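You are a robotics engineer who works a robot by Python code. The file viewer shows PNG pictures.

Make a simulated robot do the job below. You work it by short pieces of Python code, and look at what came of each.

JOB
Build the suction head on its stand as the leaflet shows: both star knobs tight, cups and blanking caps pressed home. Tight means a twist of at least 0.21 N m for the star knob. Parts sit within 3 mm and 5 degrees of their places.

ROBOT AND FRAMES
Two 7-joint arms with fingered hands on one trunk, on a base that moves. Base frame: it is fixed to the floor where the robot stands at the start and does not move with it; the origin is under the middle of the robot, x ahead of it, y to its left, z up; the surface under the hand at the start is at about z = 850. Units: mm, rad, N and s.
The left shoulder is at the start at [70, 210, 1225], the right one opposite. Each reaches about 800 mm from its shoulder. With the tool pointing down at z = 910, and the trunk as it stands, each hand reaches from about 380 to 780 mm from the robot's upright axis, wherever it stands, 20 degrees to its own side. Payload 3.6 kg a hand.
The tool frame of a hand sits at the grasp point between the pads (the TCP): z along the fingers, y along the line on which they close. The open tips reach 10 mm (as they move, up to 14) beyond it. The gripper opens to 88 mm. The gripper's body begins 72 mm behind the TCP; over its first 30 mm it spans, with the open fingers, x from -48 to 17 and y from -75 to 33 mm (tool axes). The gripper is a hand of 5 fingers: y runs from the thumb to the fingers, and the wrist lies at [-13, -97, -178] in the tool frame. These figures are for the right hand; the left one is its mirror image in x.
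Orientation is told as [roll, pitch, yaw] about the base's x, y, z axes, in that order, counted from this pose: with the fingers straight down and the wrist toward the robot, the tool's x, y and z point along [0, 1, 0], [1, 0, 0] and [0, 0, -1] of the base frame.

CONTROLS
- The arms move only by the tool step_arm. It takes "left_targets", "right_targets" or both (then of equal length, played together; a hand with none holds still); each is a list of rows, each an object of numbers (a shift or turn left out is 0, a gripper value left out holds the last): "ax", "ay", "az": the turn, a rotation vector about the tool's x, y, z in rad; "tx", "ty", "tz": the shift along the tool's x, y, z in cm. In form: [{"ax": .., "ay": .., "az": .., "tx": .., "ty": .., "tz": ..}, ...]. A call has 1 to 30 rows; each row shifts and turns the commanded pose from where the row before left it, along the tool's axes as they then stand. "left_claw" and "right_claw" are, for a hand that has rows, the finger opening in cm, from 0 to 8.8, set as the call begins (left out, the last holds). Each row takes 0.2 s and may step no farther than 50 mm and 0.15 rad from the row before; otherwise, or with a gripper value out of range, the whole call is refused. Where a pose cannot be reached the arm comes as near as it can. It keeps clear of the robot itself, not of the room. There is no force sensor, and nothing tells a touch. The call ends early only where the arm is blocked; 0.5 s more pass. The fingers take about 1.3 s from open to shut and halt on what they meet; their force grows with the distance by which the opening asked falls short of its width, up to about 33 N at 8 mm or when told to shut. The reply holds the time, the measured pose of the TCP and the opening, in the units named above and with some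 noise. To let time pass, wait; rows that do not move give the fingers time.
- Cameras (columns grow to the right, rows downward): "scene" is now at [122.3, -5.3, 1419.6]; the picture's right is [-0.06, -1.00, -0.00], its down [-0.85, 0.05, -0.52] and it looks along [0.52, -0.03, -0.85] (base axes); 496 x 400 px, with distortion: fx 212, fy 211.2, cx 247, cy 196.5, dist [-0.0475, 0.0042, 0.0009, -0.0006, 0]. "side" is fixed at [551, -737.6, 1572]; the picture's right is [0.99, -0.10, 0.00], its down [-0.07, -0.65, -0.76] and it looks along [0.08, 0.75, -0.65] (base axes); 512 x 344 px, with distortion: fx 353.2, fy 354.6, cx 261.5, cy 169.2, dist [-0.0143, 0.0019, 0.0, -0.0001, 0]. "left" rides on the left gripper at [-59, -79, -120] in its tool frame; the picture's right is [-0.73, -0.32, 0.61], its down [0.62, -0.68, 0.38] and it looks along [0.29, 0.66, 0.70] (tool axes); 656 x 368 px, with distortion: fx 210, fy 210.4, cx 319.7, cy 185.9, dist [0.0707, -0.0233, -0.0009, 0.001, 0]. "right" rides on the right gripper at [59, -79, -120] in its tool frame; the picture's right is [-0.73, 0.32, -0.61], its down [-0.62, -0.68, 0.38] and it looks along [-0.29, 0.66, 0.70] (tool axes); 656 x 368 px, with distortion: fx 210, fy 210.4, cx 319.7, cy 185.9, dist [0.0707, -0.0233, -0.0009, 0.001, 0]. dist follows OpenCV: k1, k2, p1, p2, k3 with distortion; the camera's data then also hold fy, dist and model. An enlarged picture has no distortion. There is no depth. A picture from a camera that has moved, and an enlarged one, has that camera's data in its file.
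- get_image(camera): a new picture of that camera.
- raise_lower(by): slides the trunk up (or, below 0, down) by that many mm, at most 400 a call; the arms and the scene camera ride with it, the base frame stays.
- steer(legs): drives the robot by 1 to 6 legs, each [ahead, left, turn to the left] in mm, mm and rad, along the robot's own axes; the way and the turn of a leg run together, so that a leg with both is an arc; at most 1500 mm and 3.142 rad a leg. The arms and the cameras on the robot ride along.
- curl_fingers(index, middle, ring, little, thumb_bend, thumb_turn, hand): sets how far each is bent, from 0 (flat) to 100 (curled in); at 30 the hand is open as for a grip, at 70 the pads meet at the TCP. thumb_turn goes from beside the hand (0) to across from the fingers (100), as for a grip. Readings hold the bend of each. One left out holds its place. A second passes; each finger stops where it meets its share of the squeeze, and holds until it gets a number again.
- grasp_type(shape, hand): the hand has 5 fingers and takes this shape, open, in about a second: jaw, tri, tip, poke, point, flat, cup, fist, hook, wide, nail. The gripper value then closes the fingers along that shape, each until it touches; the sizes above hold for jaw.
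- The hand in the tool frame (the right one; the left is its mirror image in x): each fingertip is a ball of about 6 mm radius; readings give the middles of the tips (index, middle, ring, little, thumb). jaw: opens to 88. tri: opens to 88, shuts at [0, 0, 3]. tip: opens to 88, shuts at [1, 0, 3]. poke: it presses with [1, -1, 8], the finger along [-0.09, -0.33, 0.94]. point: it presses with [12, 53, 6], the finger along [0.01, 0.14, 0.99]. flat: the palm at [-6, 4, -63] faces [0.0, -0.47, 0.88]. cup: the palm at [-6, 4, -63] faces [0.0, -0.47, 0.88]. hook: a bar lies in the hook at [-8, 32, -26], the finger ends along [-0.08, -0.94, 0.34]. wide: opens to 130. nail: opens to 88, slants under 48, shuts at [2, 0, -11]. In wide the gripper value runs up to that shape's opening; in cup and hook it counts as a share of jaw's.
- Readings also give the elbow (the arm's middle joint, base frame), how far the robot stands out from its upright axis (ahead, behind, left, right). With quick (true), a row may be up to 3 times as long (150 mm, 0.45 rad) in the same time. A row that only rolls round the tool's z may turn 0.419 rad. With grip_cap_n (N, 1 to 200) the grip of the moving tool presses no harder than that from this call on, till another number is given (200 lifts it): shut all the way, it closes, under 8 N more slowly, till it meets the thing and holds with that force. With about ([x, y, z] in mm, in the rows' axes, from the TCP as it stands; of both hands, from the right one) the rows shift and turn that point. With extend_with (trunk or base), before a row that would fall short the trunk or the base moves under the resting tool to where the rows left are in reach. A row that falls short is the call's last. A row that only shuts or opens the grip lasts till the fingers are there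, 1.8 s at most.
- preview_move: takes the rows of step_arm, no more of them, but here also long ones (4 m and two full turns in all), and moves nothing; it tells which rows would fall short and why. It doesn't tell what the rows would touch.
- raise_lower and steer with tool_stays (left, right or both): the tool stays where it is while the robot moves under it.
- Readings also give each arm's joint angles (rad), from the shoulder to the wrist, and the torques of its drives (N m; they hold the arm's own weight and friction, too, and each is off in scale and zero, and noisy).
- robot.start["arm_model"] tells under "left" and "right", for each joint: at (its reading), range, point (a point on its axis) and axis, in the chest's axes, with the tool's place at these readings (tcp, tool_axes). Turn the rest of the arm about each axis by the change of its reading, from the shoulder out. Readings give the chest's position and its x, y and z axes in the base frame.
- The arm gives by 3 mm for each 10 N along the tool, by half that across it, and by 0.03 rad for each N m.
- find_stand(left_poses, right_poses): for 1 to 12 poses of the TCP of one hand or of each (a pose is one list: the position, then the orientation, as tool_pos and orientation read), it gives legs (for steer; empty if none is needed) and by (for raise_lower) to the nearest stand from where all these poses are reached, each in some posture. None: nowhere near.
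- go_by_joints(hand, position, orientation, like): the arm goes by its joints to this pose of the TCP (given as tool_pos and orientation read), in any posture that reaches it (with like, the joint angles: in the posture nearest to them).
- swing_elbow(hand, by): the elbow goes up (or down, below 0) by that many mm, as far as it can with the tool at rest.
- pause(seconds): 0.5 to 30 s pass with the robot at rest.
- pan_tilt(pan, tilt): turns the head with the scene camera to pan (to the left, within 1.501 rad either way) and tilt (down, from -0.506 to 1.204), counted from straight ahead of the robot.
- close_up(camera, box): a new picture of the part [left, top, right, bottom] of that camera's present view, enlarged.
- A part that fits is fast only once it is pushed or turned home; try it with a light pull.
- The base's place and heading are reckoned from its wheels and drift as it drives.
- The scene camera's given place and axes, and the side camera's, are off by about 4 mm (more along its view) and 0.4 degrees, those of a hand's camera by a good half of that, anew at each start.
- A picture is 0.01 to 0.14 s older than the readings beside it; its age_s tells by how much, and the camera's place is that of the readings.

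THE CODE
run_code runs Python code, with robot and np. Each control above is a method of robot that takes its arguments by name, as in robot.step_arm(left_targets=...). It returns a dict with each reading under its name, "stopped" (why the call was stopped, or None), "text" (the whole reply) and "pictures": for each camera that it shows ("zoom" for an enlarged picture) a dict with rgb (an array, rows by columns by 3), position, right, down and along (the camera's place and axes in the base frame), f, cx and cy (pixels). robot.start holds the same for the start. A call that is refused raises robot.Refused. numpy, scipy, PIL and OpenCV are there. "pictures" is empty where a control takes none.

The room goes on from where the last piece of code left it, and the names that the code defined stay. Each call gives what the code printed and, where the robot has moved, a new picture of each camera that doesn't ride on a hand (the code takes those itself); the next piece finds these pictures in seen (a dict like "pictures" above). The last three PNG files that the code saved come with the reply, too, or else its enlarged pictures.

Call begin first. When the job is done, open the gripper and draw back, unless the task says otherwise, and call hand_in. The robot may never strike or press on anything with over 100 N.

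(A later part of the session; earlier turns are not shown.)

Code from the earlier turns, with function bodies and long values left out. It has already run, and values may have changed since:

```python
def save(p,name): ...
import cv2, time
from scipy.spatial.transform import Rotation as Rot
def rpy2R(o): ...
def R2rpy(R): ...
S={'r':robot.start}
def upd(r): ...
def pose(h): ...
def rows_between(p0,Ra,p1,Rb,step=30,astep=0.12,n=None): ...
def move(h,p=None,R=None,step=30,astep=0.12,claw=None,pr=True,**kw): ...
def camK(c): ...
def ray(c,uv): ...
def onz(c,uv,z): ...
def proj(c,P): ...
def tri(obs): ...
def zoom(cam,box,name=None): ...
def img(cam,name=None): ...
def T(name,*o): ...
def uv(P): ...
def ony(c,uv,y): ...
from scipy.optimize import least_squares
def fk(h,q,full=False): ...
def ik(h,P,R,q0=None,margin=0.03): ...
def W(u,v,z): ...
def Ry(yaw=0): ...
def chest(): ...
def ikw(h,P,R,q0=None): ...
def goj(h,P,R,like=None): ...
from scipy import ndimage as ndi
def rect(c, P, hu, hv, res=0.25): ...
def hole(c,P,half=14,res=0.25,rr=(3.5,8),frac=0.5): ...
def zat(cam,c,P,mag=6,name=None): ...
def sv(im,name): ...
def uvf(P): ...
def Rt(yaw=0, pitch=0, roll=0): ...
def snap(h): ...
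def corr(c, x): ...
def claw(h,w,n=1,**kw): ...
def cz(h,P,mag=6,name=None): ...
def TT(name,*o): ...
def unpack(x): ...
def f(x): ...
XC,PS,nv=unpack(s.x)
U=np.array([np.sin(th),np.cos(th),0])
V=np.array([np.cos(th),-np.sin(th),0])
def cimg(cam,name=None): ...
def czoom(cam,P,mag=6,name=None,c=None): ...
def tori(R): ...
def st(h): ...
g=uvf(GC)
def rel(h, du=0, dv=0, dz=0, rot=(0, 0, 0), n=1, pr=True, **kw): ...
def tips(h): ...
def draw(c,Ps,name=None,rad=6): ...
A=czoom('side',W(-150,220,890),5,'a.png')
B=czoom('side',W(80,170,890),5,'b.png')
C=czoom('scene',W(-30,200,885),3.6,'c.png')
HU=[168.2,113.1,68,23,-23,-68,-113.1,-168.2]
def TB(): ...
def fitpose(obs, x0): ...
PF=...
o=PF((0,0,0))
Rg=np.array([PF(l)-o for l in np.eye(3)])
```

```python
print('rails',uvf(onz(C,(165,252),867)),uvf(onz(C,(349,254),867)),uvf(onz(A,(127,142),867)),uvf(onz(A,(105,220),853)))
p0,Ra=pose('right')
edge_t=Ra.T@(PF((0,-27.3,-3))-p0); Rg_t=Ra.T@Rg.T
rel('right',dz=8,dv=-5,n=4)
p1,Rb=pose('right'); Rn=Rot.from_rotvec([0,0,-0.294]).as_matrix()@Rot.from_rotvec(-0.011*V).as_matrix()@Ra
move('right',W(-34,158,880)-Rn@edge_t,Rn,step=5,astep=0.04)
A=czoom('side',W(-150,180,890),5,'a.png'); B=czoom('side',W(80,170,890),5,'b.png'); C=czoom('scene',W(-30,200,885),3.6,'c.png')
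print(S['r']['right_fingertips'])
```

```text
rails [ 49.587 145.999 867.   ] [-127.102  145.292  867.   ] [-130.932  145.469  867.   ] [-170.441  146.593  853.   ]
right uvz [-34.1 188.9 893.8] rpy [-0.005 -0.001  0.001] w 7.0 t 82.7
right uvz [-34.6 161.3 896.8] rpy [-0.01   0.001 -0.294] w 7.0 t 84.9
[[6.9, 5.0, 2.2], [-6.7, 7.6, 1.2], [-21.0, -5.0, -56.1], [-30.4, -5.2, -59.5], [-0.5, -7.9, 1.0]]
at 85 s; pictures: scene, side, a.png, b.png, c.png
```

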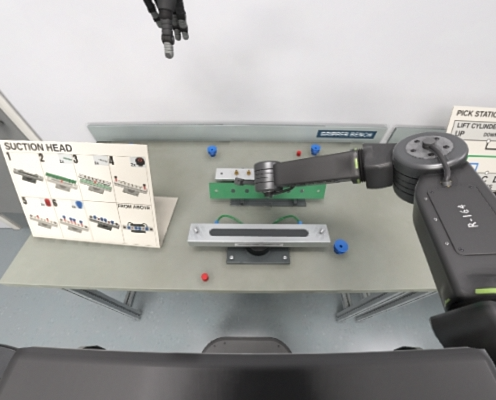

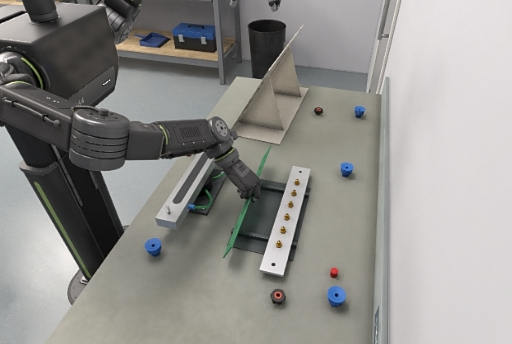

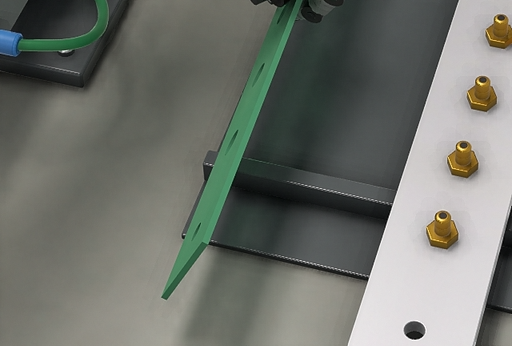

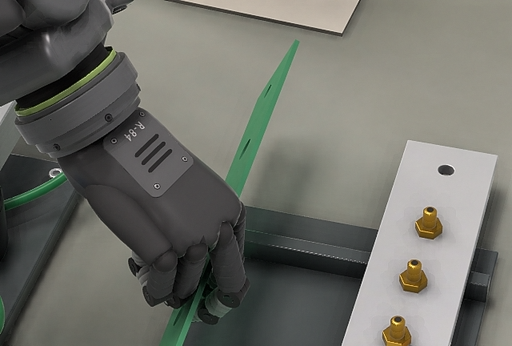

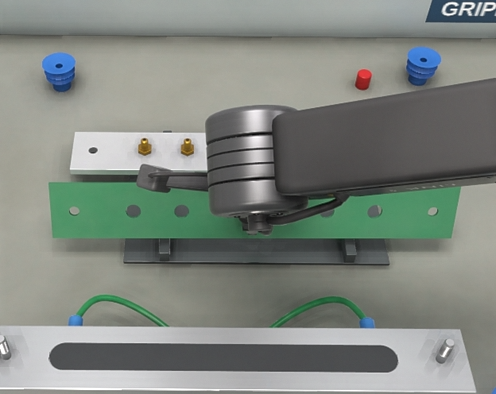

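```python
x,PF=fitpose([(A,(-189,-27.3,0),(162,295)),(A,(-189,27.3,0),(203,240)),(A,(HU[7],0,0),(196,230)),(A,(HU[6],0,0),(234,138)),(A,(HU[5],0,0),(260,70)),
 (B,(189,27.3,0),(296,40)),(B,(HU[0],0,0),(267,90)),(B,(HU[1],0,0),(246,146)),
 (C,(189,27.3,0),(49,183)),(C,(189,-27.3,0),(52,238)),(C,(HU[0],0,0),(74,211)),(C,(HU[1],0,0),(133,211)),(C,(HU[2],0,0),(181,211)),(C,(HU[7],0,0),(433,211)),(C,(HU[6],0,0),(375,212)),(C,(-189,-27.3,0),(452,238))],[-34,170,905,0,-1.1,0.])
for l in [(189,-27.3,-3),(-189,-27.3,-3),(0,27.3,0)]: print(l,uvf(PF(l)).round(1))
o=PF((0,0,0));Rg=np.array([PF(l)-o for l in np.eye(3)])
for t in tips('right'): print((Rg@(t-o)).round(1))
# camera axes in tool frame
CAMT={'right':(np.array([59,-79,-120.]),np.array([-0.29,0.66,0.70])),'left':(np.array([-59,-79,-120.]),np.array([0.29,0.66,0.70]))}
st('left')
for y_ in (-1.2,-1.57):
  for P in [W(130,150,1000),W(150,120,1010)]:
    q,e=ikw('left',P,Rt(y_),S['r']['left_joint angles']); c,Rc=chest(); print(y_,q,round(e,1),[uvf(c+Rc@p_).round(0) for p_ in fk('left',q,True)[2][3:]],uvf(P+Rt(y_)@CAMT['left'][0]).round(0))
```

```text
pose [-33.446 165.33  907.134   0.009  -1.117   0.017] res [-0.3 -2.8  0.7 -1.1  0.5  0.1 -2.1  2.6 -1.5  3.4 -0.7 -0.3  0.6 -0.6 -1.3  1.5 -0.3  0.   0.8 -1.4 -0.8 -0.7 -0.6 -0.7 -0.3 -0.7 -0.5 -0.5 -1.  -1.6 -2.2
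 -1.4]
(189, -27.3, -3) [155.6 152.8 883.1]
(-189, -27.3, -3) [-222.3  159.2  879.5]
(0, 27.3, 0) [-33.5 177.3 931.7]
[  3.8 -10.1  -8.1]
[-9.9 -9.7 -6. ]
[-18.6  34.9  33.7]
[-27.5  36.8  38. ]
[  0.7 -15.3   5.6]
left uvz [ 151.2  129.  1329.5] rpy [0.001 0.003 0.004] w 87.5 t 84.9
-1.2 [ 1.636  0.7   -1.811  1.544  1.938 -0.787 -0.525] 0.0 [array([ 416.,  -88., 1233.]), array([ 368.,   -5., 1216.]), array([ 225.,  127., 1178.]), array([ 194.,  139., 1134.])] [ 182.   66. 1120.]
-1.2 [ 1.685  0.816 -1.838  1.701  1.907 -0.78  -0.474] 0.0 [array([ 444., -111., 1242.]), array([ 393.,  -29., 1226.]), array([ 245.,   97., 1188.]), array([ 214.,  109., 1144.])] [ 202.   36. 1130.]
-1.57 [ 1.601  0.613 -1.77   1.34   2.198 -1.017 -1.062] 0.0 [array([ 393.,  -73., 1226.]), array([ 355.,   15., 1212.]), array([ 227.,  163., 1178.]), array([ 194.,  163., 1134.])] [ 209.   91. 1120.]
-1.57 [ 1.661  0.734 -1.818  1.518  2.195 -0.982 -1.02 ] 0.0 [array([ 425.,  -94., 1238.]), array([ 382.,   -8., 1224.]), array([ 247.,  133., 1188.]), array([ 214.,  133., 1144.])] [ 229.   61. 1130.]
at 85 s; pictures: none, as the robot has not moved
```

```python
rel('right',rot=(-0.009,0,-0.017),dz=-4,n=2)
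rel('right',dz=-10,n=5)
for w in (15,25,35): claw('right',w,n=3)
A=czoom('side',W(-34,180,885),3,'a.png'); img('right','b.png');
```

```text
right uvz [-34.1 161.  891.9] rpy [-0.019 -0.002 -0.308] w 7.0 t 85.6
right uvz [-33.1 162.8 883.4] rpy [-0.02  -0.001 -0.309] w 7.6 t 86.8
right w 15.5 [[7.0, 8.2, 1.8], [-6.1, 9.7, 0.9], [-21.1, -3.4, -55.3], [-30.4, -5.2, -59.5], [-1.2, -10.7, 0.9]] [70.0, 68.0, 100.0, 100.0, 63.0, 100.0]
right w 25.4 [[7.5, 19.8, 3.1], [-7.5, 18.6, 3.5], [-20.4, -6.3, -47.5], [-31.9, -6.8, -53.5], [-0.4, -19.1, 3.1]] [59.0, 59.0, 96.0, 97.0, 59.0, 100.0]
right w 34.3 [[6.9, 24.1, 2.9], [-7.3, 23.6, 3.3], [-21.1, -5.3, -46.9], [-30.5, -6.8, -52.2], [-0.9, -23.8, 3.5]] [54.0, 54.0, 95.0, 96.0, 57.0, 100.0]
at 91 s; pictures: scene, side, a.png, b.png
```

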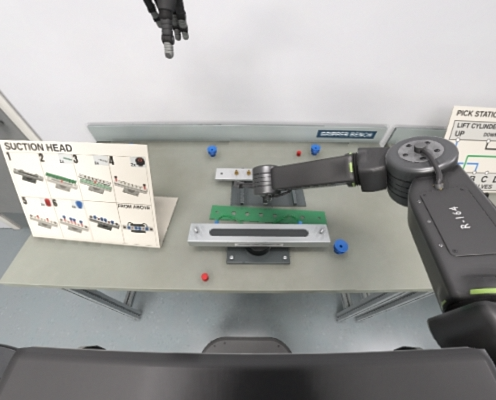

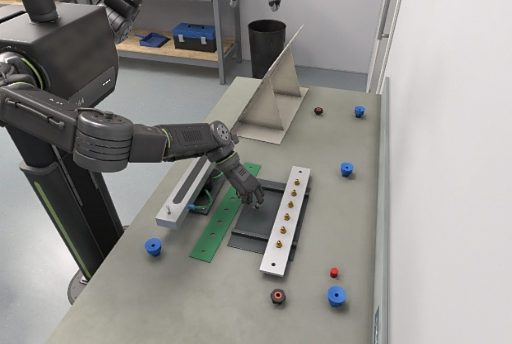

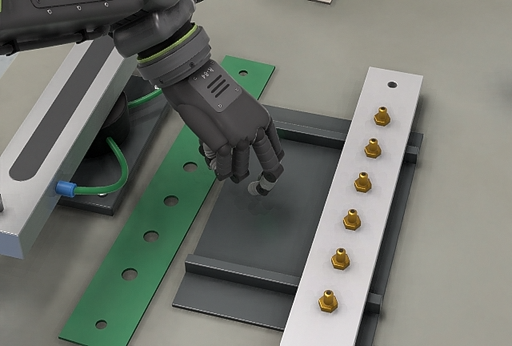

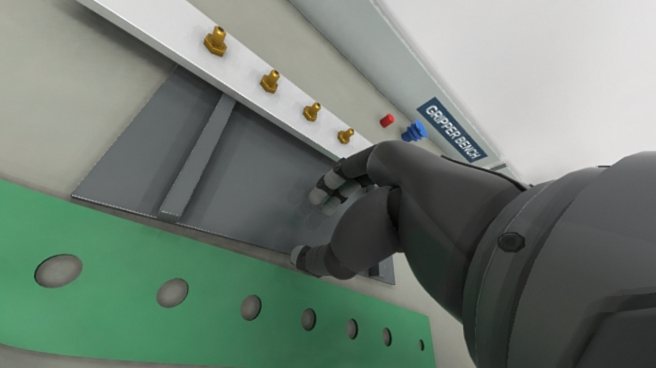

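```python
rel('right',dz=60,n=4); move('right',W(-60,170,1020),Rt())
C=czoom('scene',W(-30,110,860),3.6); A=czoom('side',W(-30,110,860),2.8); H=cimg('right')
sv(np.vstack([rect(c,W(-30,110,853),230,80,0.5)[0] for c in (C,A,H)]),'a.png')
```

```text
right uvz [-33.9 159.9 943.9] rpy [-0.02  -0.001 -0.309] w 34.3 t 92.2
right uvz [ -60.   171.5 1019.5] rpy [-0.005  0.001  0.005] w 34.5 t 93.3
at 93 s; pictures: scene, side, a.png
```

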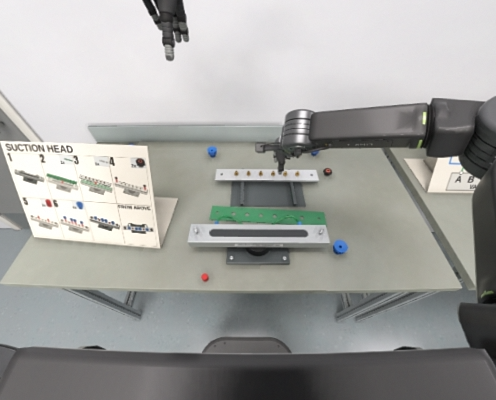

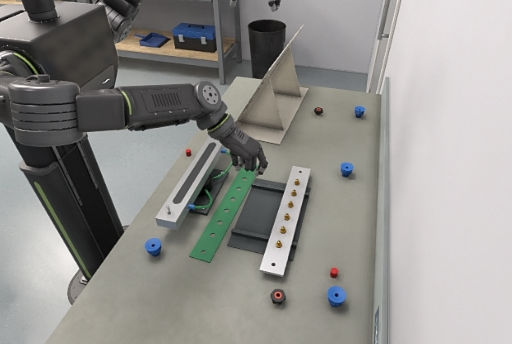

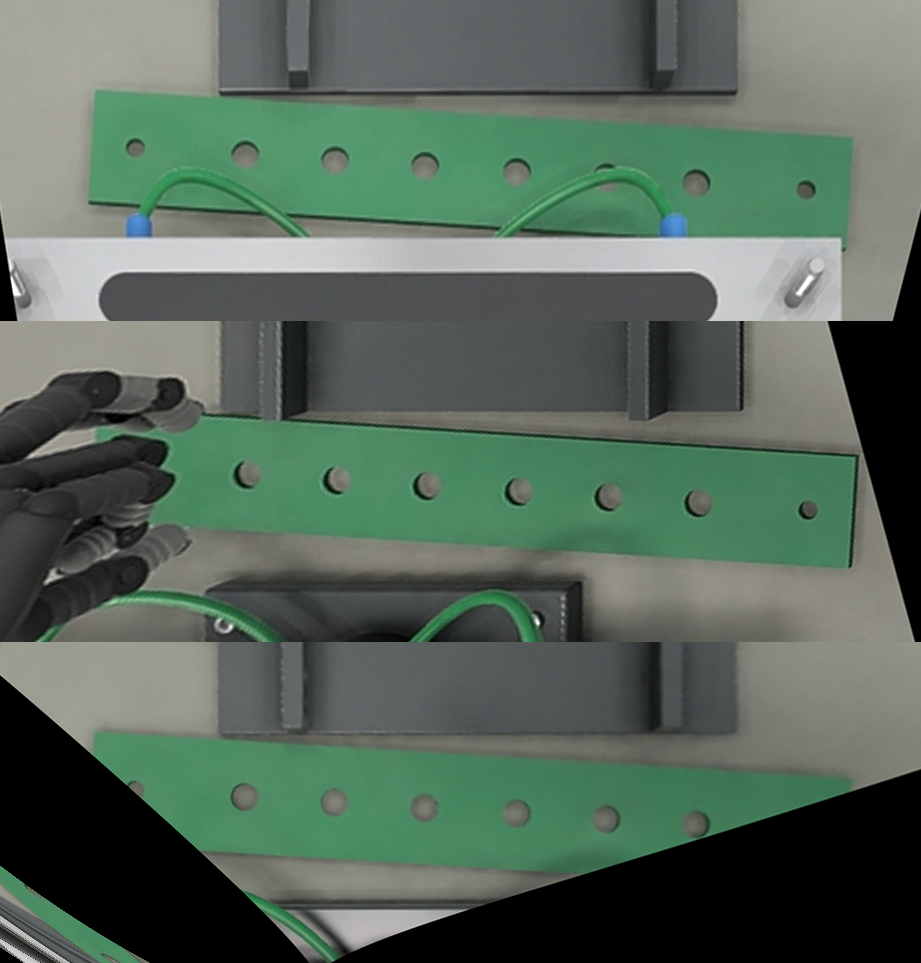

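```python
camp=A['position']; P=W(-150,150,1120)
xd=P-camp; xd/=np.linalg.norm(xd); zd=np.array([0,0,-1.]); zd-=xd*(zd@xd); zd/=np.linalg.norm(zd); Rp=np.array([xd,np.cross(zd,xd),zd]).T
print(tori(Rp), ikw('right',P,Rp,S['r']['right_joint angles']))
move('right',P,Rp)
def rect_tool(c,h,x=0,hy=65,z0=-55,z1=20,res=0.2):
    p,R=pose(h); yy,zz=np.meshgrid(np.arange(-hy,hy,res),np.arange(z0,z1,res))
    X=p+x*R[:,0]+yy[...,None]*R[:,1]+zz[...,None]*R[:,2]
    m=proj(c,X.reshape(-1,3)).reshape(*yy.shape,2).astype(np.float32)
    im=cv2.remap(np.asarray(c['rgb']).astype(np.uint8),m[...,0],m[...,1],cv2.INTER_CUBIC)
    im=np.clip(255*(im/255.)**0.7,0,255).astype(np.uint8)
    for y in range(-60,61,10): cv2.line(im,(int((y+hy)/res),0),(int((y+hy)/res),12),(255,0,0),1)
    for z in range(-50,20,10): cv2.line(im,(0,int((z-z0)/res)),(12 if z else 30,int((z-z0)/res)),(255,0,0),1)
    for t in np.array(S['r'][h+'_fingertips'])[[1,4]]: cv2.circle(im,(int((t[1]+hy)/res),int((t[2]-z0)/res)),int(6/res),(255,255,0),1)
    return im
ims=[]
for shp,w in [('tri',55),('nail',60),('nail',47),('nail',30),('tip',55),('wide',55)]:
    upd(robot.grasp_type(shape=shp,hand='right')); claw('right',w,n=4)
    ims.append(rect_tool(czoom('side',pose('right')[0]-15*Rp[:,2],6),'right',-4))
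sv(np.vstack([np.hstack(ims[i:i+2]) for i in (0,2,4)]),'a.png')
```

```text
[-0.675  0.     0.411] (array([ 2.276,  0.549, -2.295,  2.003, -2.11 ,  1.156, -2.2  ]), np.float64(0.0009751770808786803))
right uvz [-151.1  151.2 1119.5] rpy [-0.676 -0.009  0.407] w 34.5 t 95.1
right w 55.0 [[6.8, 33.9, 3.5], [-7.7, 33.9, 2.2], [-21.3, -5.4, -46.6], [-30.5, -6.8, -52.2], [-0.5, -34.3, 2.9]] [45.0, 45.0, 95.0, 96.0, 45.0, 99.0]
right w 59.8 [[-0.1, 35.9, -4.1], [-7.8, -2.8, -39.7], [-20.7, -6.0, -46.4], [-30.4, -6.5, -50.7], [-0.1, -36.9, -4.5]] [46.0, 93.0, 95.0, 96.0, 38.0, 100.0]
right w 47.9 [[1.0, 29.4, -10.5], [-7.5, -2.9, -38.6], [-20.7, -6.0, -46.4], [-30.2, -7.2, -52.2], [1.2, -29.7, -11.1]] [55.0, 93.0, 95.0, 97.0, 38.0, 100.0]
right w 29.8 [[1.0, 21.2, -10.4], [-7.3, -2.9, -39.5], [-20.7, -6.0, -46.4], [-29.8, -6.8, -51.9], [1.2, -21.9, -12.2]] [67.0, 93.0, 95.0, 96.0, 49.0, 100.0]
right w 55.5 [[-0.1, 34.6, 2.6], [-6.5, -2.6, -40.1], [-20.7, -6.0, -46.4], [-29.8, -6.8, -51.9], [0.5, -33.3, 3.4]] [44.0, 93.0, 95.0, 96.0, 45.0, 99.0]
right w 54.4 [[4.3, 33.2, 2.8], [-8.8, 34.3, 3.3], [-23.1, 33.8, 0.0], [-35.4, 36.7, -9.8], [-0.4, -33.7, 3.5]] [45.0, 45.0, 45.0, 45.0, 46.0, 99.0]
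at 113 s; pictures: scene, side, a.png
```

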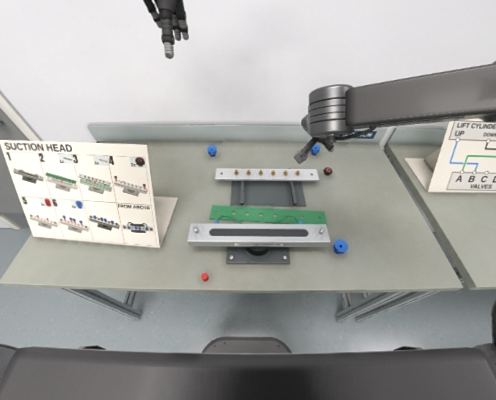

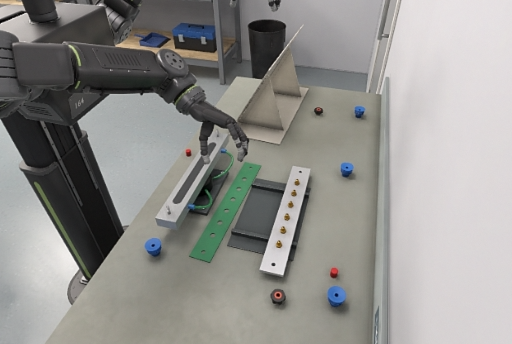

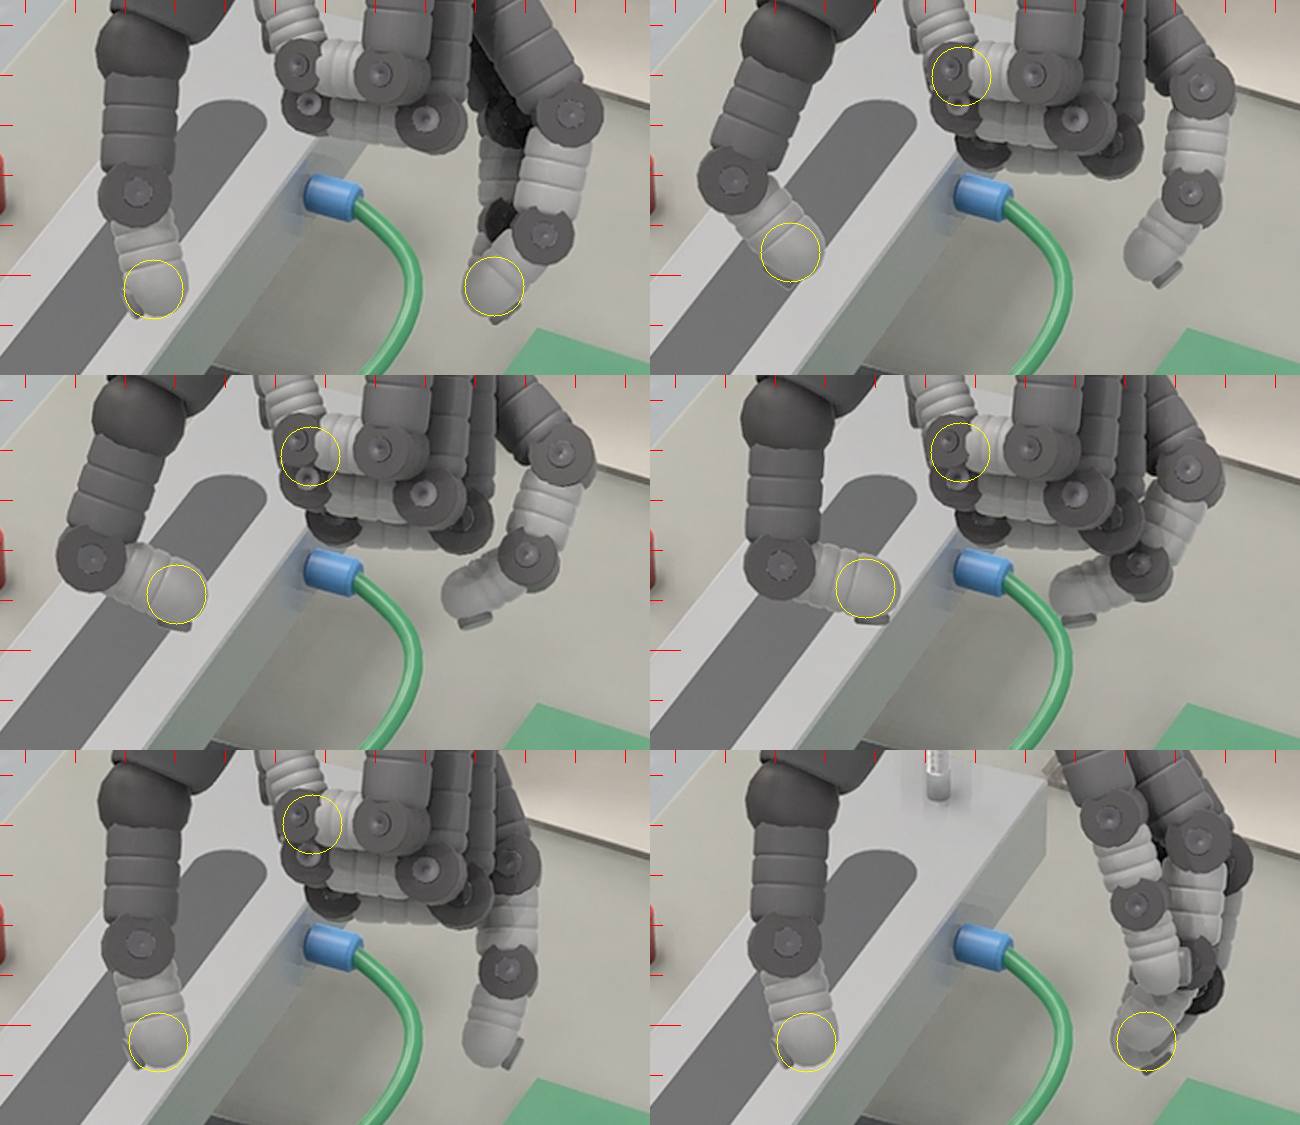

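```python
hs=[uvf(hole(A,W(-35+du,105.5+0.061*du,853),half=12)[0]) for du in (68,23,-23,-68,-113.1,-168.2)]; print(np.array(hs))
hs2=[uvf(hole(H,W(-35+du,105.5+0.061*du,853),half=12,frac=0.5)[0]) if hole(H,W(-35+du,105.5+0.061*du,853),half=12) else None for du in (68,23,-23,-68)]; print(hs2)
upd(robot.grasp_type(shape='tip',hand='right')); claw('right',24,n=4)
move('right',W(-35,110,1000),Rt(-0.06)); move('right',W(-35,107,900),Rt(-0.06),step=15)
move('right',W(-35,106,875),Rt(-0.06),step=8)
draw(czoom('side',W(-35,90,900),4),tips('right')[[0,4]],'a.png'); draw(cimg('right'),tips('right')[[0,4]],'b.png');
```

```text
Traceback (most recent call last):
  File "code34", line 2, in <module>
    hs=[uvf(hole(A,W(-35+du,105.5+0.061*du,853),half=12)[0]) for du in (68,23,-23,-68,-113.1,-168.2)]; print(np.array(hs))
            ~~~~~~~~~~~~~~~~~~~~~~~~~~~~~~~~~~~~~~~~~~~~^^^
TypeError: 'NoneType' object is not subscriptable
at 113 s; pictures: none, as the robot has not moved
```

```python
def hole2(c,P,half=12,res=0.25,rr=(3.5,8),thr=22):
    im,X=rect(c,P,half,half,res); f=cv2.GaussianBlur(im.astype(np.float32),(0,0),1)
    bg=np.median(np.r_[f[0],f[-1],f[:,0],f[:,-1]],axis=0); m=np.linalg.norm(f-bg,axis=2)>thr
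    lab,n=ndi.label(ndi.binary_closing(m,iterations=2)); best=None
    for i in range(1,n+1):
        mm=ndi.binary_fill_holes(lab==i); rad=np.sqrt(mm.sum()/np.pi)*res
        if rr[0]<rad<rr[1]:
            pts=X[mm]; cen=pts.mean(0); ev=np.linalg.eigvalsh(np.cov(pts[:,:2].T))
            if ev[0]/ev[1]>0.7 and (best is None or np.linalg.norm(cen-P)<np.linalg.norm(best[0]-P)): best=(cen,rad)
    return best
for c in (A,C,H):
    for du in HU:
        b=hole2(c,W(-35+du,105.5+0.061*du,853)); print(None if b is None else (uvf(b[0])[:2].round(1).tolist(),float(round(b[1],1))),end=' ')
    print()
upd(robot.grasp_type(shape='tip',hand='right')); claw('right',24,n=4)
move('right',W(-35,110,1000),Rt(-0.06)); move('right',W(-35,107,900),Rt(-0.06),step=15)
move('right',W(-35,106,875),Rt(-0.06),step=8)
draw(czoom('side',W(-35,90,900),4),tips('right')[[0,4]],'a.png'); draw(cimg('right'),tips('right')[[0,4]],'b.png');
```

```text
None ([77.0, 113.1], 7.3) ([32.3, 110.2], 7.7) ([-12.6, 107.3], 7.5) ([-58.5, 104.5], 7.5) ([-103.3, 101.4], 7.6) ([-148.4, 98.7], 7.3) ([-203.4, 95.4], 5.1) 
([132.6, 116.4], 4.9) ([77.6, 113.2], 7.2) ([32.6, 110.1], 7.2) ([-12.4, 107.3], 7.1) ([-58.3, 104.4], 7.1) None ([-148.1, 98.8], 7.1) ([-203.0, 95.4], 4.9) 
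None ([78.1, 112.7], 7.1) ([33.1, 110.0], 7.0) ([-12.0, 107.2], 6.9) ([-58.2, 104.5], 7.1) ([-103.1, 101.7], 7.1) None None 
right w 25.2 [[0.1, 17.5, 3.7], [-7.4, -3.1, -39.6], [-20.5, -5.5, -46.3], [-29.6, -6.9, -51.6], [0.1, -18.2, 1.6]] [60.0, 93.0, 95.0, 96.0, 58.0, 100.0]
right uvz [-34.3 108.  999.8] rpy [-0.003  0.006 -0.059] w 25.6 t 117.6
right uvz [-34.6 107.3 900.7] rpy [-0.004  0.    -0.059] w 25.6 t 119.6
right uvz [-36.7 106.6 874.1] rpy [ 0.007  0.001 -0.059] w 25.6 t 121.0
at 121 s; pictures: scene, side, a.png, b.png
```

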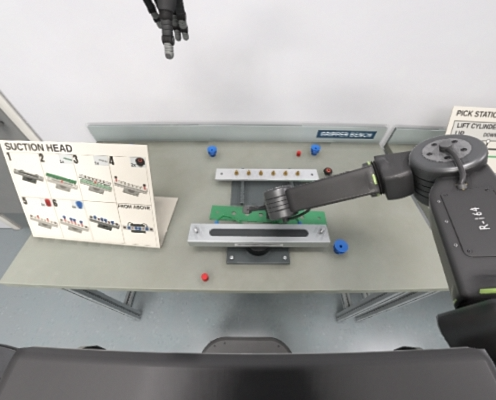

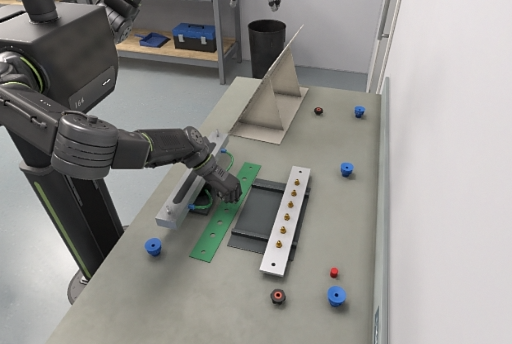

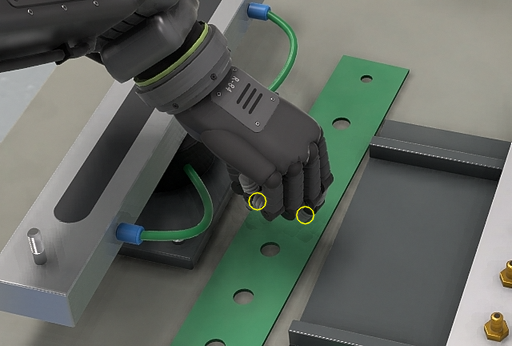

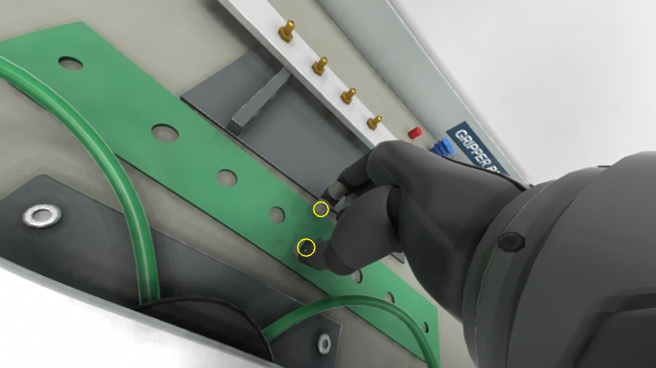

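```python
def tq(h): return np.array(S['r'][h+'_joint torques'])
rel('right',dz=-6,du=1,n=3); print(tq('right'))
for i in range(8):
    rel('right',dz=-1,n=2); print('   ',tq('right'),np.array(S['r']['right_fingertips'])[[0,4]].ravel())
czoom('right',W(-35,106,853),4,'b.png');
```

```text
right uvz [-34.3 106.4 868.6] rpy [ 0.007  0.001 -0.059] w 25.6 t 121.9
[11.91  0.1   5.64  0.51 -0.52  0.14  0.05]
right uvz [-35.5 106.  866.9] rpy [ 0.007  0.001 -0.059] w 25.6 t 122.8
    [12.02  1.09  5.59  0.78 -0.48  0.12 -0.02] [  0.1  17.5   3.7   0.1 -18.2   1.6]
right uvz [-32.8 105.9 866. ] rpy [ 0.007  0.001 -0.059] w 25.6 t 123.5
    [12.1   0.13  5.64  0.31 -0.43  0.22 -0.02] [  0.1  17.5   3.7   0.1 -18.2   1.6]
right uvz [-32.8 105.9 865. ] rpy [ 0.007  0.001 -0.059] w 25.6 t 123.9
    [12.06  0.11  5.47  0.16 -0.49  0.09  0.02] [  0.1  17.5   3.7   0.1 -18.2   1.6]
right uvz [-33.7 105.4 864.3] rpy [ 0.007  0.001 -0.059] w 25.6 t 124.6
    [12.2   0.19  5.62  0.68 -0.46  0.2   0.01] [  0.1  17.5   3.7   0.1 -18.2   1.6]
right uvz [-33.7 106.6 863.9] rpy [ 0.007  0.001 -0.059] w 25.6 t 125.4
    [12.03  0.01  5.79  0.61 -0.51  0.11 -0.01] [  0.1  17.5   3.7   0.1 -18.2   1.6]
right uvz [-33.5 105.5 863.5] rpy [ 0.007 -0.001 -0.059] w 25.3 t 126.1
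    [11.49  0.48  5.42  1.04 -0.41  0.18  0.05] [  0.1  17.5   3.7   0.1 -18.2   1.6]
right uvz [-33.9 105.7 863.6] rpy [ 0.007 -0.003 -0.059] w 22.5 t 127.0
    [10.54  1.28  4.17  1.1  -0.02 -0.05 -0.08] [  0.1  17.5   3.7   0.6 -17.4   2.5]
right uvz [-33.7 105.5 863.3] rpy [ 0.009 -0.002 -0.059] w 26.2 t 127.6
    [ 9.78  0.68  3.66  0.34 -0.06  0.2  -0.08] [  0.1  17.5   3.7  -0.1 -19.2   2. ]
at 128 s; pictures: scene, side, b.png
```

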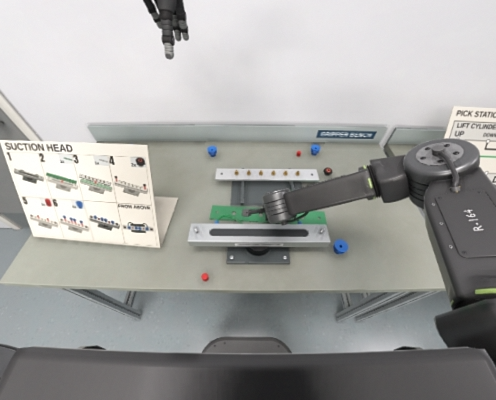

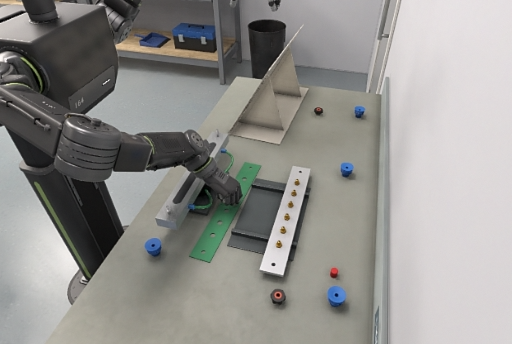

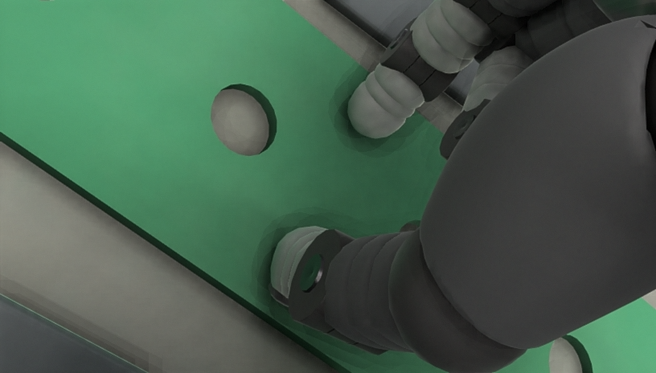

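```python
def jac(h):
    q=np.array(S['r'][h+'_joint angles']); p0,Ra=fk(h,q); J=np.zeros((6,7)); c,Rc=chest()
    for i in range(7):
        q2=q.copy();q2[i]+=1e-4; p,R=fk(h,q2); J[:3,i]=Rc@(p-p0)/1e-4/1000; J[3:,i]=Rc@Rot.from_matrix(R@Ra.T).as_rotvec()/1e-4
    return J
TW=np.array([0.3,0.5,0.2,0.3,0.06,0.06,0.04])
def force(h,t0):
    # force ON the hand (u,v,z) from torque change
    J=jac(h)[:3]; F=np.linalg.lstsq(J.T/TW[:,None],-(tq(h)-t0)/TW,rcond=None)[0]; return np.array([F@U,F@V,F[2]]).round(1)
t0=np.array([12.05,0.15,5.62,0.4,-0.48,0.15,0.0]); print(force('right',t0))
rel('right',dv=-10,n=8); print(force('right',t0))
rel('right',dz=12,n=3)
def gasket_flat(c,cen,yaw,z,thr=22):
    pts=[];loc=[]
    for du in HU:
        b=hole2(c,W(cen[0]+du*np.cos(yaw),cen[1]-du*np.sin(yaw),z),half=16,thr=thr,rr=(6,8) if abs(du)<150 else (4,5.6))
        if b is not None: pts.append(uvf(b[0])[:2]);loc.append(du)
    pts=np.array(pts);loc=np.array(loc); Am=np.c_[np.ones(len(loc)),loc]; co=np.linalg.lstsq(Am,pts,rcond=None)[0]
    y=-np.arctan2(co[1,1],co[1,0]); print('centre',co[0].round(1),'yaw',round(y,4),'scale',round(np.linalg.norm(co[1]),4),'n',len(loc),'res',np.abs(Am@co-pts).max().round(2)); return co[0],y
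A=czoom('side',W(-30,110,860),2.8,'a.png'); H=cimg('right','b.png')
gasket_flat(A,(-35,98),-0.06,853); gasket_flat(H,(-35,98),-0.06,853)
```

```text
[ 0.8 -0.2  5.4]
right uvz [-35.   97.  863.9] rpy [ 0.005 -0.005 -0.061] w 26.6 t 129.6
[0.3 3.8 4.1]
right uvz [-35.7  95.  872.6] rpy [ 0.007  0.002 -0.058] w 24.2 t 130.7
centre [-35.7 105.9] yaw -0.0633 scale 0.9983 n 5 res 0.18
centre [-28.  106.5] yaw -0.0765 scale 0.9533 n 4 res 2.98
at 131 s; pictures: scene, side, a.png, b.png
```

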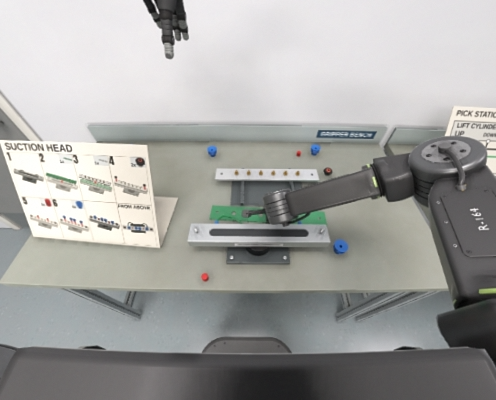

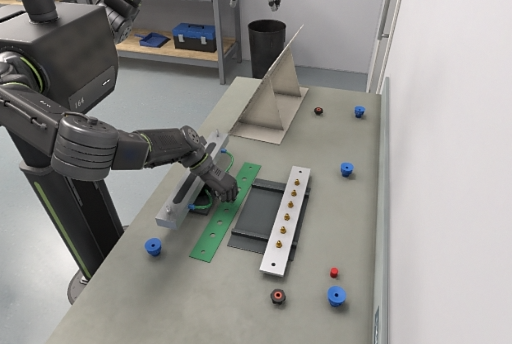

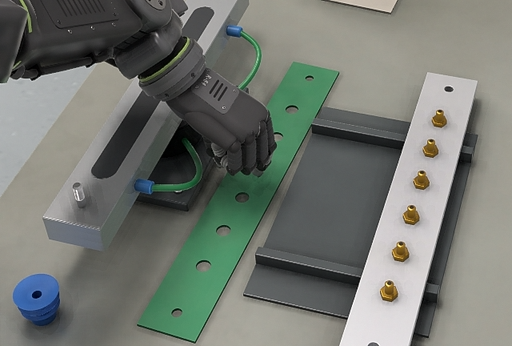

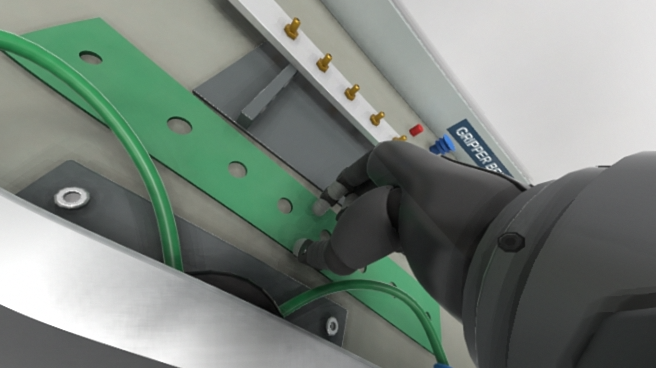

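```python
rel('right',dz=35,dv=12,n=3)
r=upd(robot.grasp_type(shape='poke',hand='right')); print(r['right_fingertips'])
ti=np.array(r['right_fingertips'][0]); Rg=Rt(-0.06)
tgt=W(-12.5,107.3,856.5)-Rg@ti; print(uvf(tgt))
move('right',tgt+[0,0,15],Rg,step=8); move('right',tgt+[0,0,6],Rg,step=4); t0=tq('right')
print(uvf(tips('right')[0]))
draw(czoom('right',W(-12,107,853),4),tips('right')[[0]],'a.png');
```

```text
right uvz [-34.2 108.1 907.8] rpy [ 0.007  0.002 -0.058] w 24.2 t 131.7
[[-0.3, 3.6, 4.1], [-8.4, -2.6, -35.1], [-20.8, -6.1, -41.6], [-32.5, -6.9, -47.8], [9.3, 0.8, -32.6]]
[-11.985 103.724 860.6  ]
right uvz [-12.4 103.6 874.7] rpy [-0.004 -0.007 -0.059] w 0.0 t 134.9
right uvz [-12.8 103.4 867.2] rpy [ 0.005  0.002 -0.068] w 0.0 t 135.8
[-10.509 103.432 864.012]
at 136 s; pictures: scene, side, a.png
```

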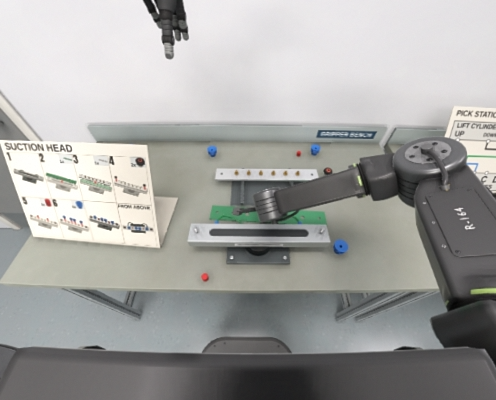

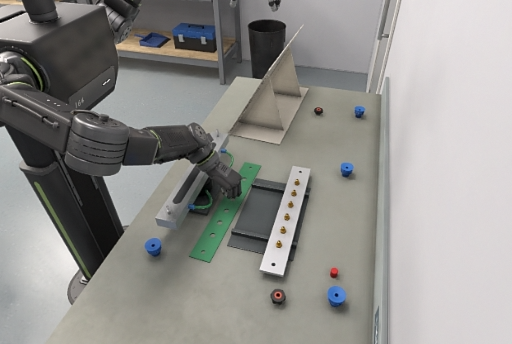

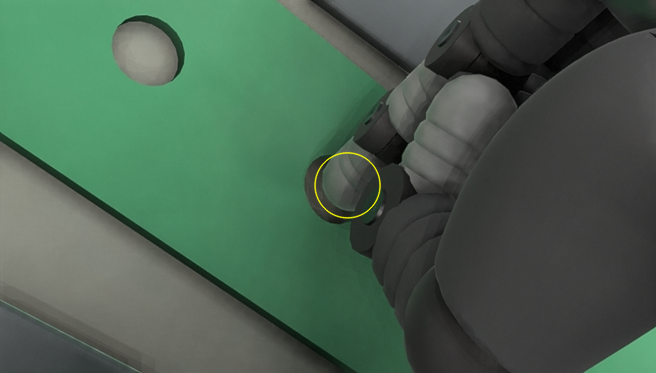

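```python
rel('right',du=-1.3,dv=3.7,n=2); t0=tq('right')
for i in range(7):
    rel('right',dz=-1.2,n=2); F=force('right',t0); print('   ',F,uvf(tips('right')[0]).round(1))
    if F[2]>1.5 or uvf(pose('right')[0])[2]<861: break
draw(czoom('right',W(-12,107,853),4),tips('right')[[0]],'a.png');
rel('right',dv=-11,n=10); print(force('right',t0))
A=czoom('side',W(-30,110,860),2.8,'b.png');gasket_flat(A,(-35,98),-0.06,853)
```

```text
right uvz [-12.2 107.5 869. ] rpy [ 0.005  0.002 -0.068] w 0.0 t 136.5
right uvz [-13.3 106.6 867.4] rpy [ 0.005  0.002 -0.068] w 0.0 t 137.4
    [-0.3 -0.9  1.5] [-11.  106.6 864.2]
right uvz [-13.2 106.9 865.8] rpy [ 0.005  0.002 -0.068] w 0.0 t 137.8
    [-0.1 -0.5  1. ] [-10.8 107.  862.6]
right uvz [-13.3 107.7 865.2] rpy [ 0.005  0.002 -0.068] w 0.0 t 138.6
    [ 0.2 -0.2  0.5] [-11.  107.8 862. ]
right uvz [-13.4 107.8 862.8] rpy [ 0.005  0.002 -0.068] w 0.0 t 139.2
    [-0.2 -1.7  2.3] [-11.1 107.8 859.6]
right uvz [-13.5  96.7 863.3] rpy [ 0.005  0.002 -0.068] w 0.0 t 141.4
[ 0.2 -0.2  0.5]
centre [-35.6 105.9] yaw -0.0629 scale 0.9979 n 4 res 0.19
at 141 s; pictures: scene, side, a.png, b.png
```

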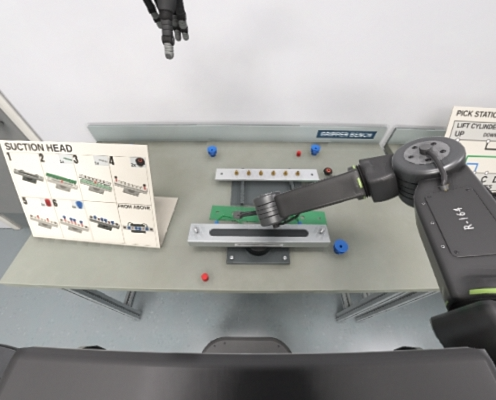

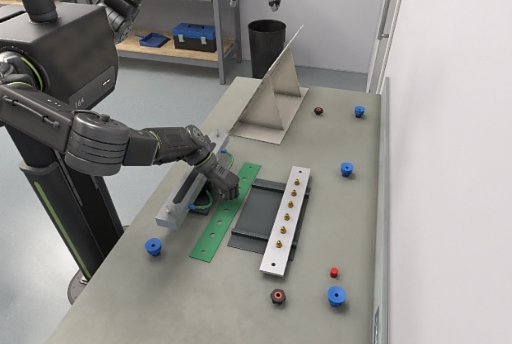

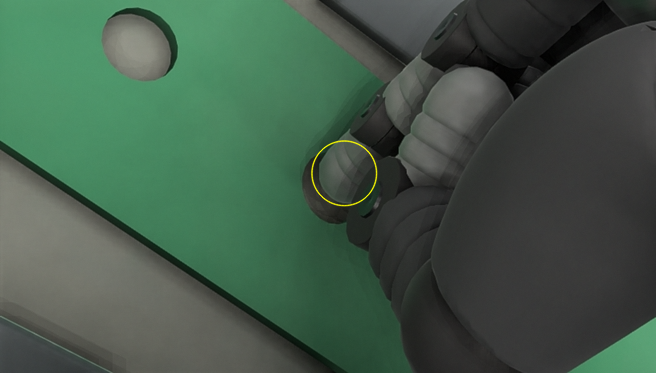

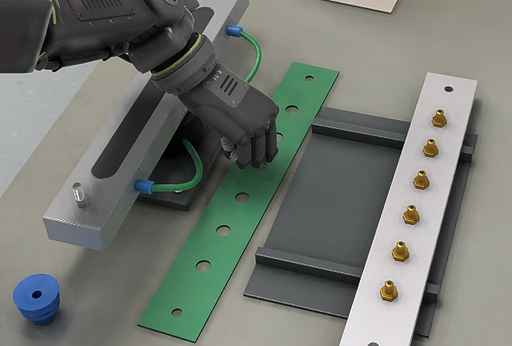

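```python
rel('right',dv=10.5,dz=1,n=3)
for i in range(7):
    rel('right',dz=-1.2,n=2); F=force('right',t0); print('   ',F,uvf(tips('right')[0]).round(1))
    if F[2]>4.5 or uvf(pose('right')[0])[2]<859.5: break
draw(czoom('right',W(-12,107,853),4),tips('right')[[0]],'a.png');
```

```text
right uvz [-14.7 108.1 863.3] rpy [ 0.005  0.004 -0.068] w 0.0 t 142.4
right uvz [-14.1 106.2 863.2] rpy [ 0.005  0.002 -0.068] w 0.0 t 142.9
    [-0.1 -0.7  1.1] [-11.8 106.3 860. ]
right uvz [-14.4 108.1 861.5] rpy [ 0.005  0.002 -0.068] w 0.0 t 143.9
    [-0.4 -1.3  1.9] [-12.1 108.1 858.3]
right uvz [-13.4 106.5 860.9] rpy [ 0.005  0.002 -0.068] w 0.0 t 144.7
    [-0.4 -1.3  2.1] [-11.1 106.6 857.7]
right uvz [-12.5 107.5 859.1] rpy [ 0.005  0.002 -0.068] w 0.0 t 145.4
    [-0.5 -1.2  3.1] [-10.2 107.5 855.9]
at 145 s; pictures: scene, side, a.png
```

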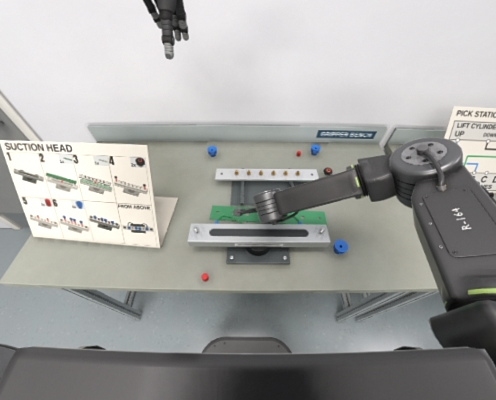

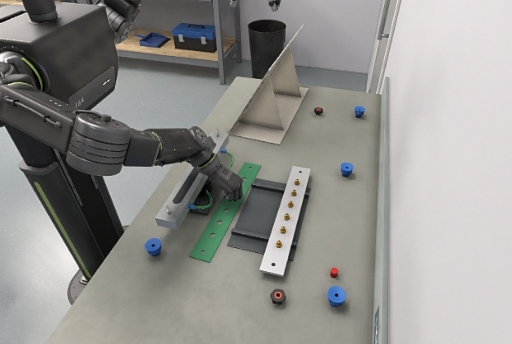

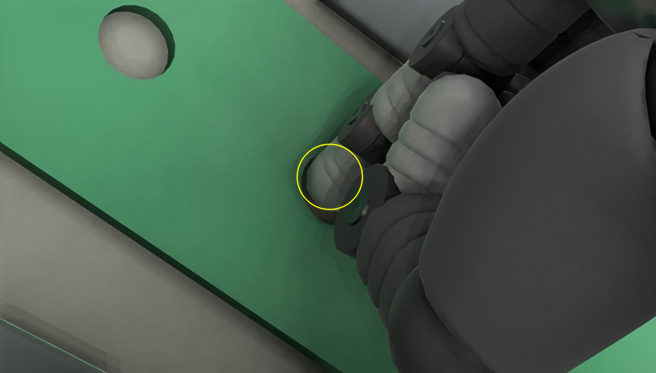

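```python
rel('right',dv=-11,n=10); print(force('right',t0),uvf(tips('right')[0]).round(1))
draw(czoom('right',W(-12,100,853),4),tips('right')[[0]],'a.png');
A=czoom('side',W(-30,110,860),2.8,'b.png');gasket_flat(A,(-35,98),-0.06,853)
```

```text
right uvz [-13.1  94.4 859.1] rpy [ 0.005  0.002 -0.068] w 0.0 t 147.7
[ 0.4 -0.1  0.6] [-10.8  94.4 855.9]
centre [-35.7  98.7] yaw -0.0321 scale 0.9981 n 4 res 0.28
at 148 s; pictures: scene, side, a.png, b.png
```

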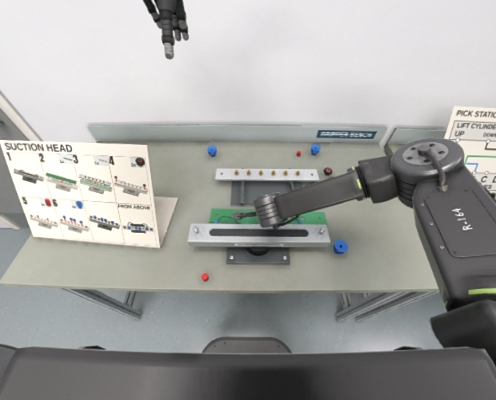

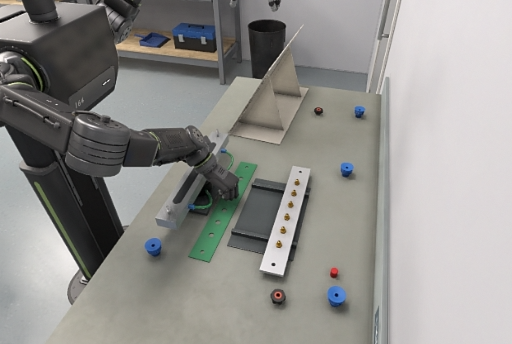

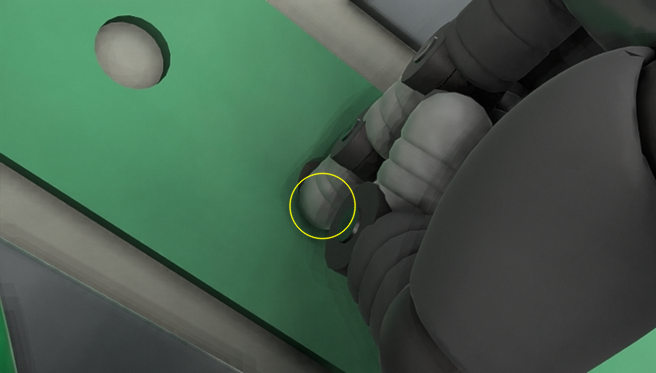

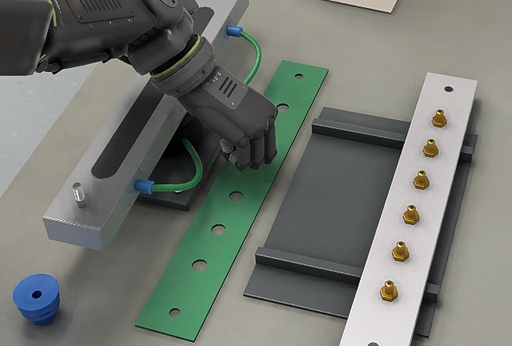

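```python
rel('right',dv=3,dz=4,n=2); rel('right',dz=35,dv=8,n=3)
upd(robot.grasp_type(shape='tip',hand='right')); claw('right',61,n=5)
Rg=Rt(-0.032)
move('right',W(-35.7,99,880),Rg,step=8); move('right',W(-35.7,99,868),Rg,step=4); rel('right',dz=-2,n=2); t0=tq('right')
for i in range(9):
    rel('right',dz=-1.2,n=2); F=force('right',t0); print('   ',F,uvf(tips('right')[0]).round(1),uvf(tips('right')[4]).round(1))
    if F[2]>3.5 or uvf(pose('right')[0])[2]<857: break
draw(czoom('right',W(-35,99,853),3),tips('right')[[0,4]],'a.png');czoom('side',W(-30,90,890),4,'b.png');
```

```text
right uvz [-14.   98.2 863.9] rpy [ 0.005  0.002 -0.068] w 0.0 t 148.5
right uvz [-13.9 105.9 898.1] rpy [ 0.005  0.002 -0.068] w 0.0 t 149.6
right w 60.0 [[0.3, 36.2, 2.7], [-7.1, -2.8, -39.8], [-20.6, -5.7, -45.1], [-29.6, -7.1, -51.9], [-0.2, -36.8, 1.8]] [42.0, 93.0, 95.0, 96.0, 41.0, 100.0]
right uvz [-37.5  99.  882. ] rpy [-0.004 -0.004 -0.029] w 60.1 t 153.6
right uvz [-33.7 100.4 870. ] rpy [ 0.004  0.018 -0.03 ] w 59.6 t 154.8
right uvz [-33.8 100.9 870.3] rpy [ 0.006  0.019 -0.03 ] w 62.0 t 155.4
right uvz [-35.7 101.1 869.4] rpy [ 0.008  0.022 -0.029] w 59.8 t 156.1
    [-0.3 -0.7 -0.1] [-36.4 137.2 865.9] [-34.   62.8 868. ]
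right uvz [-35.7 101.1 869.2] rpy [ 0.008  0.024 -0.029] w 59.8 t 156.7
    [-1.2 -1.4  3.4] [-36.4 137.2 865.6] [-34.   62.8 867.9]
right uvz [-35.5 100.9 869.1] rpy [ 0.007  0.026 -0.027] w 59.5 t 157.7
    [-1.5 -1.6  2.4] [-36.1 137.  865.5] [-35.4  63.9 868.9]
right uvz [-33.7 100.4 868.9] rpy [ 0.008  0.03  -0.027] w 57.5 t 158.7
    [-1.7 -4.8  7.2] [-34.3 136.5 865.1] [-32.4  62.8 869. ]
at 159 s; pictures: scene, side, a.png, b.png
```

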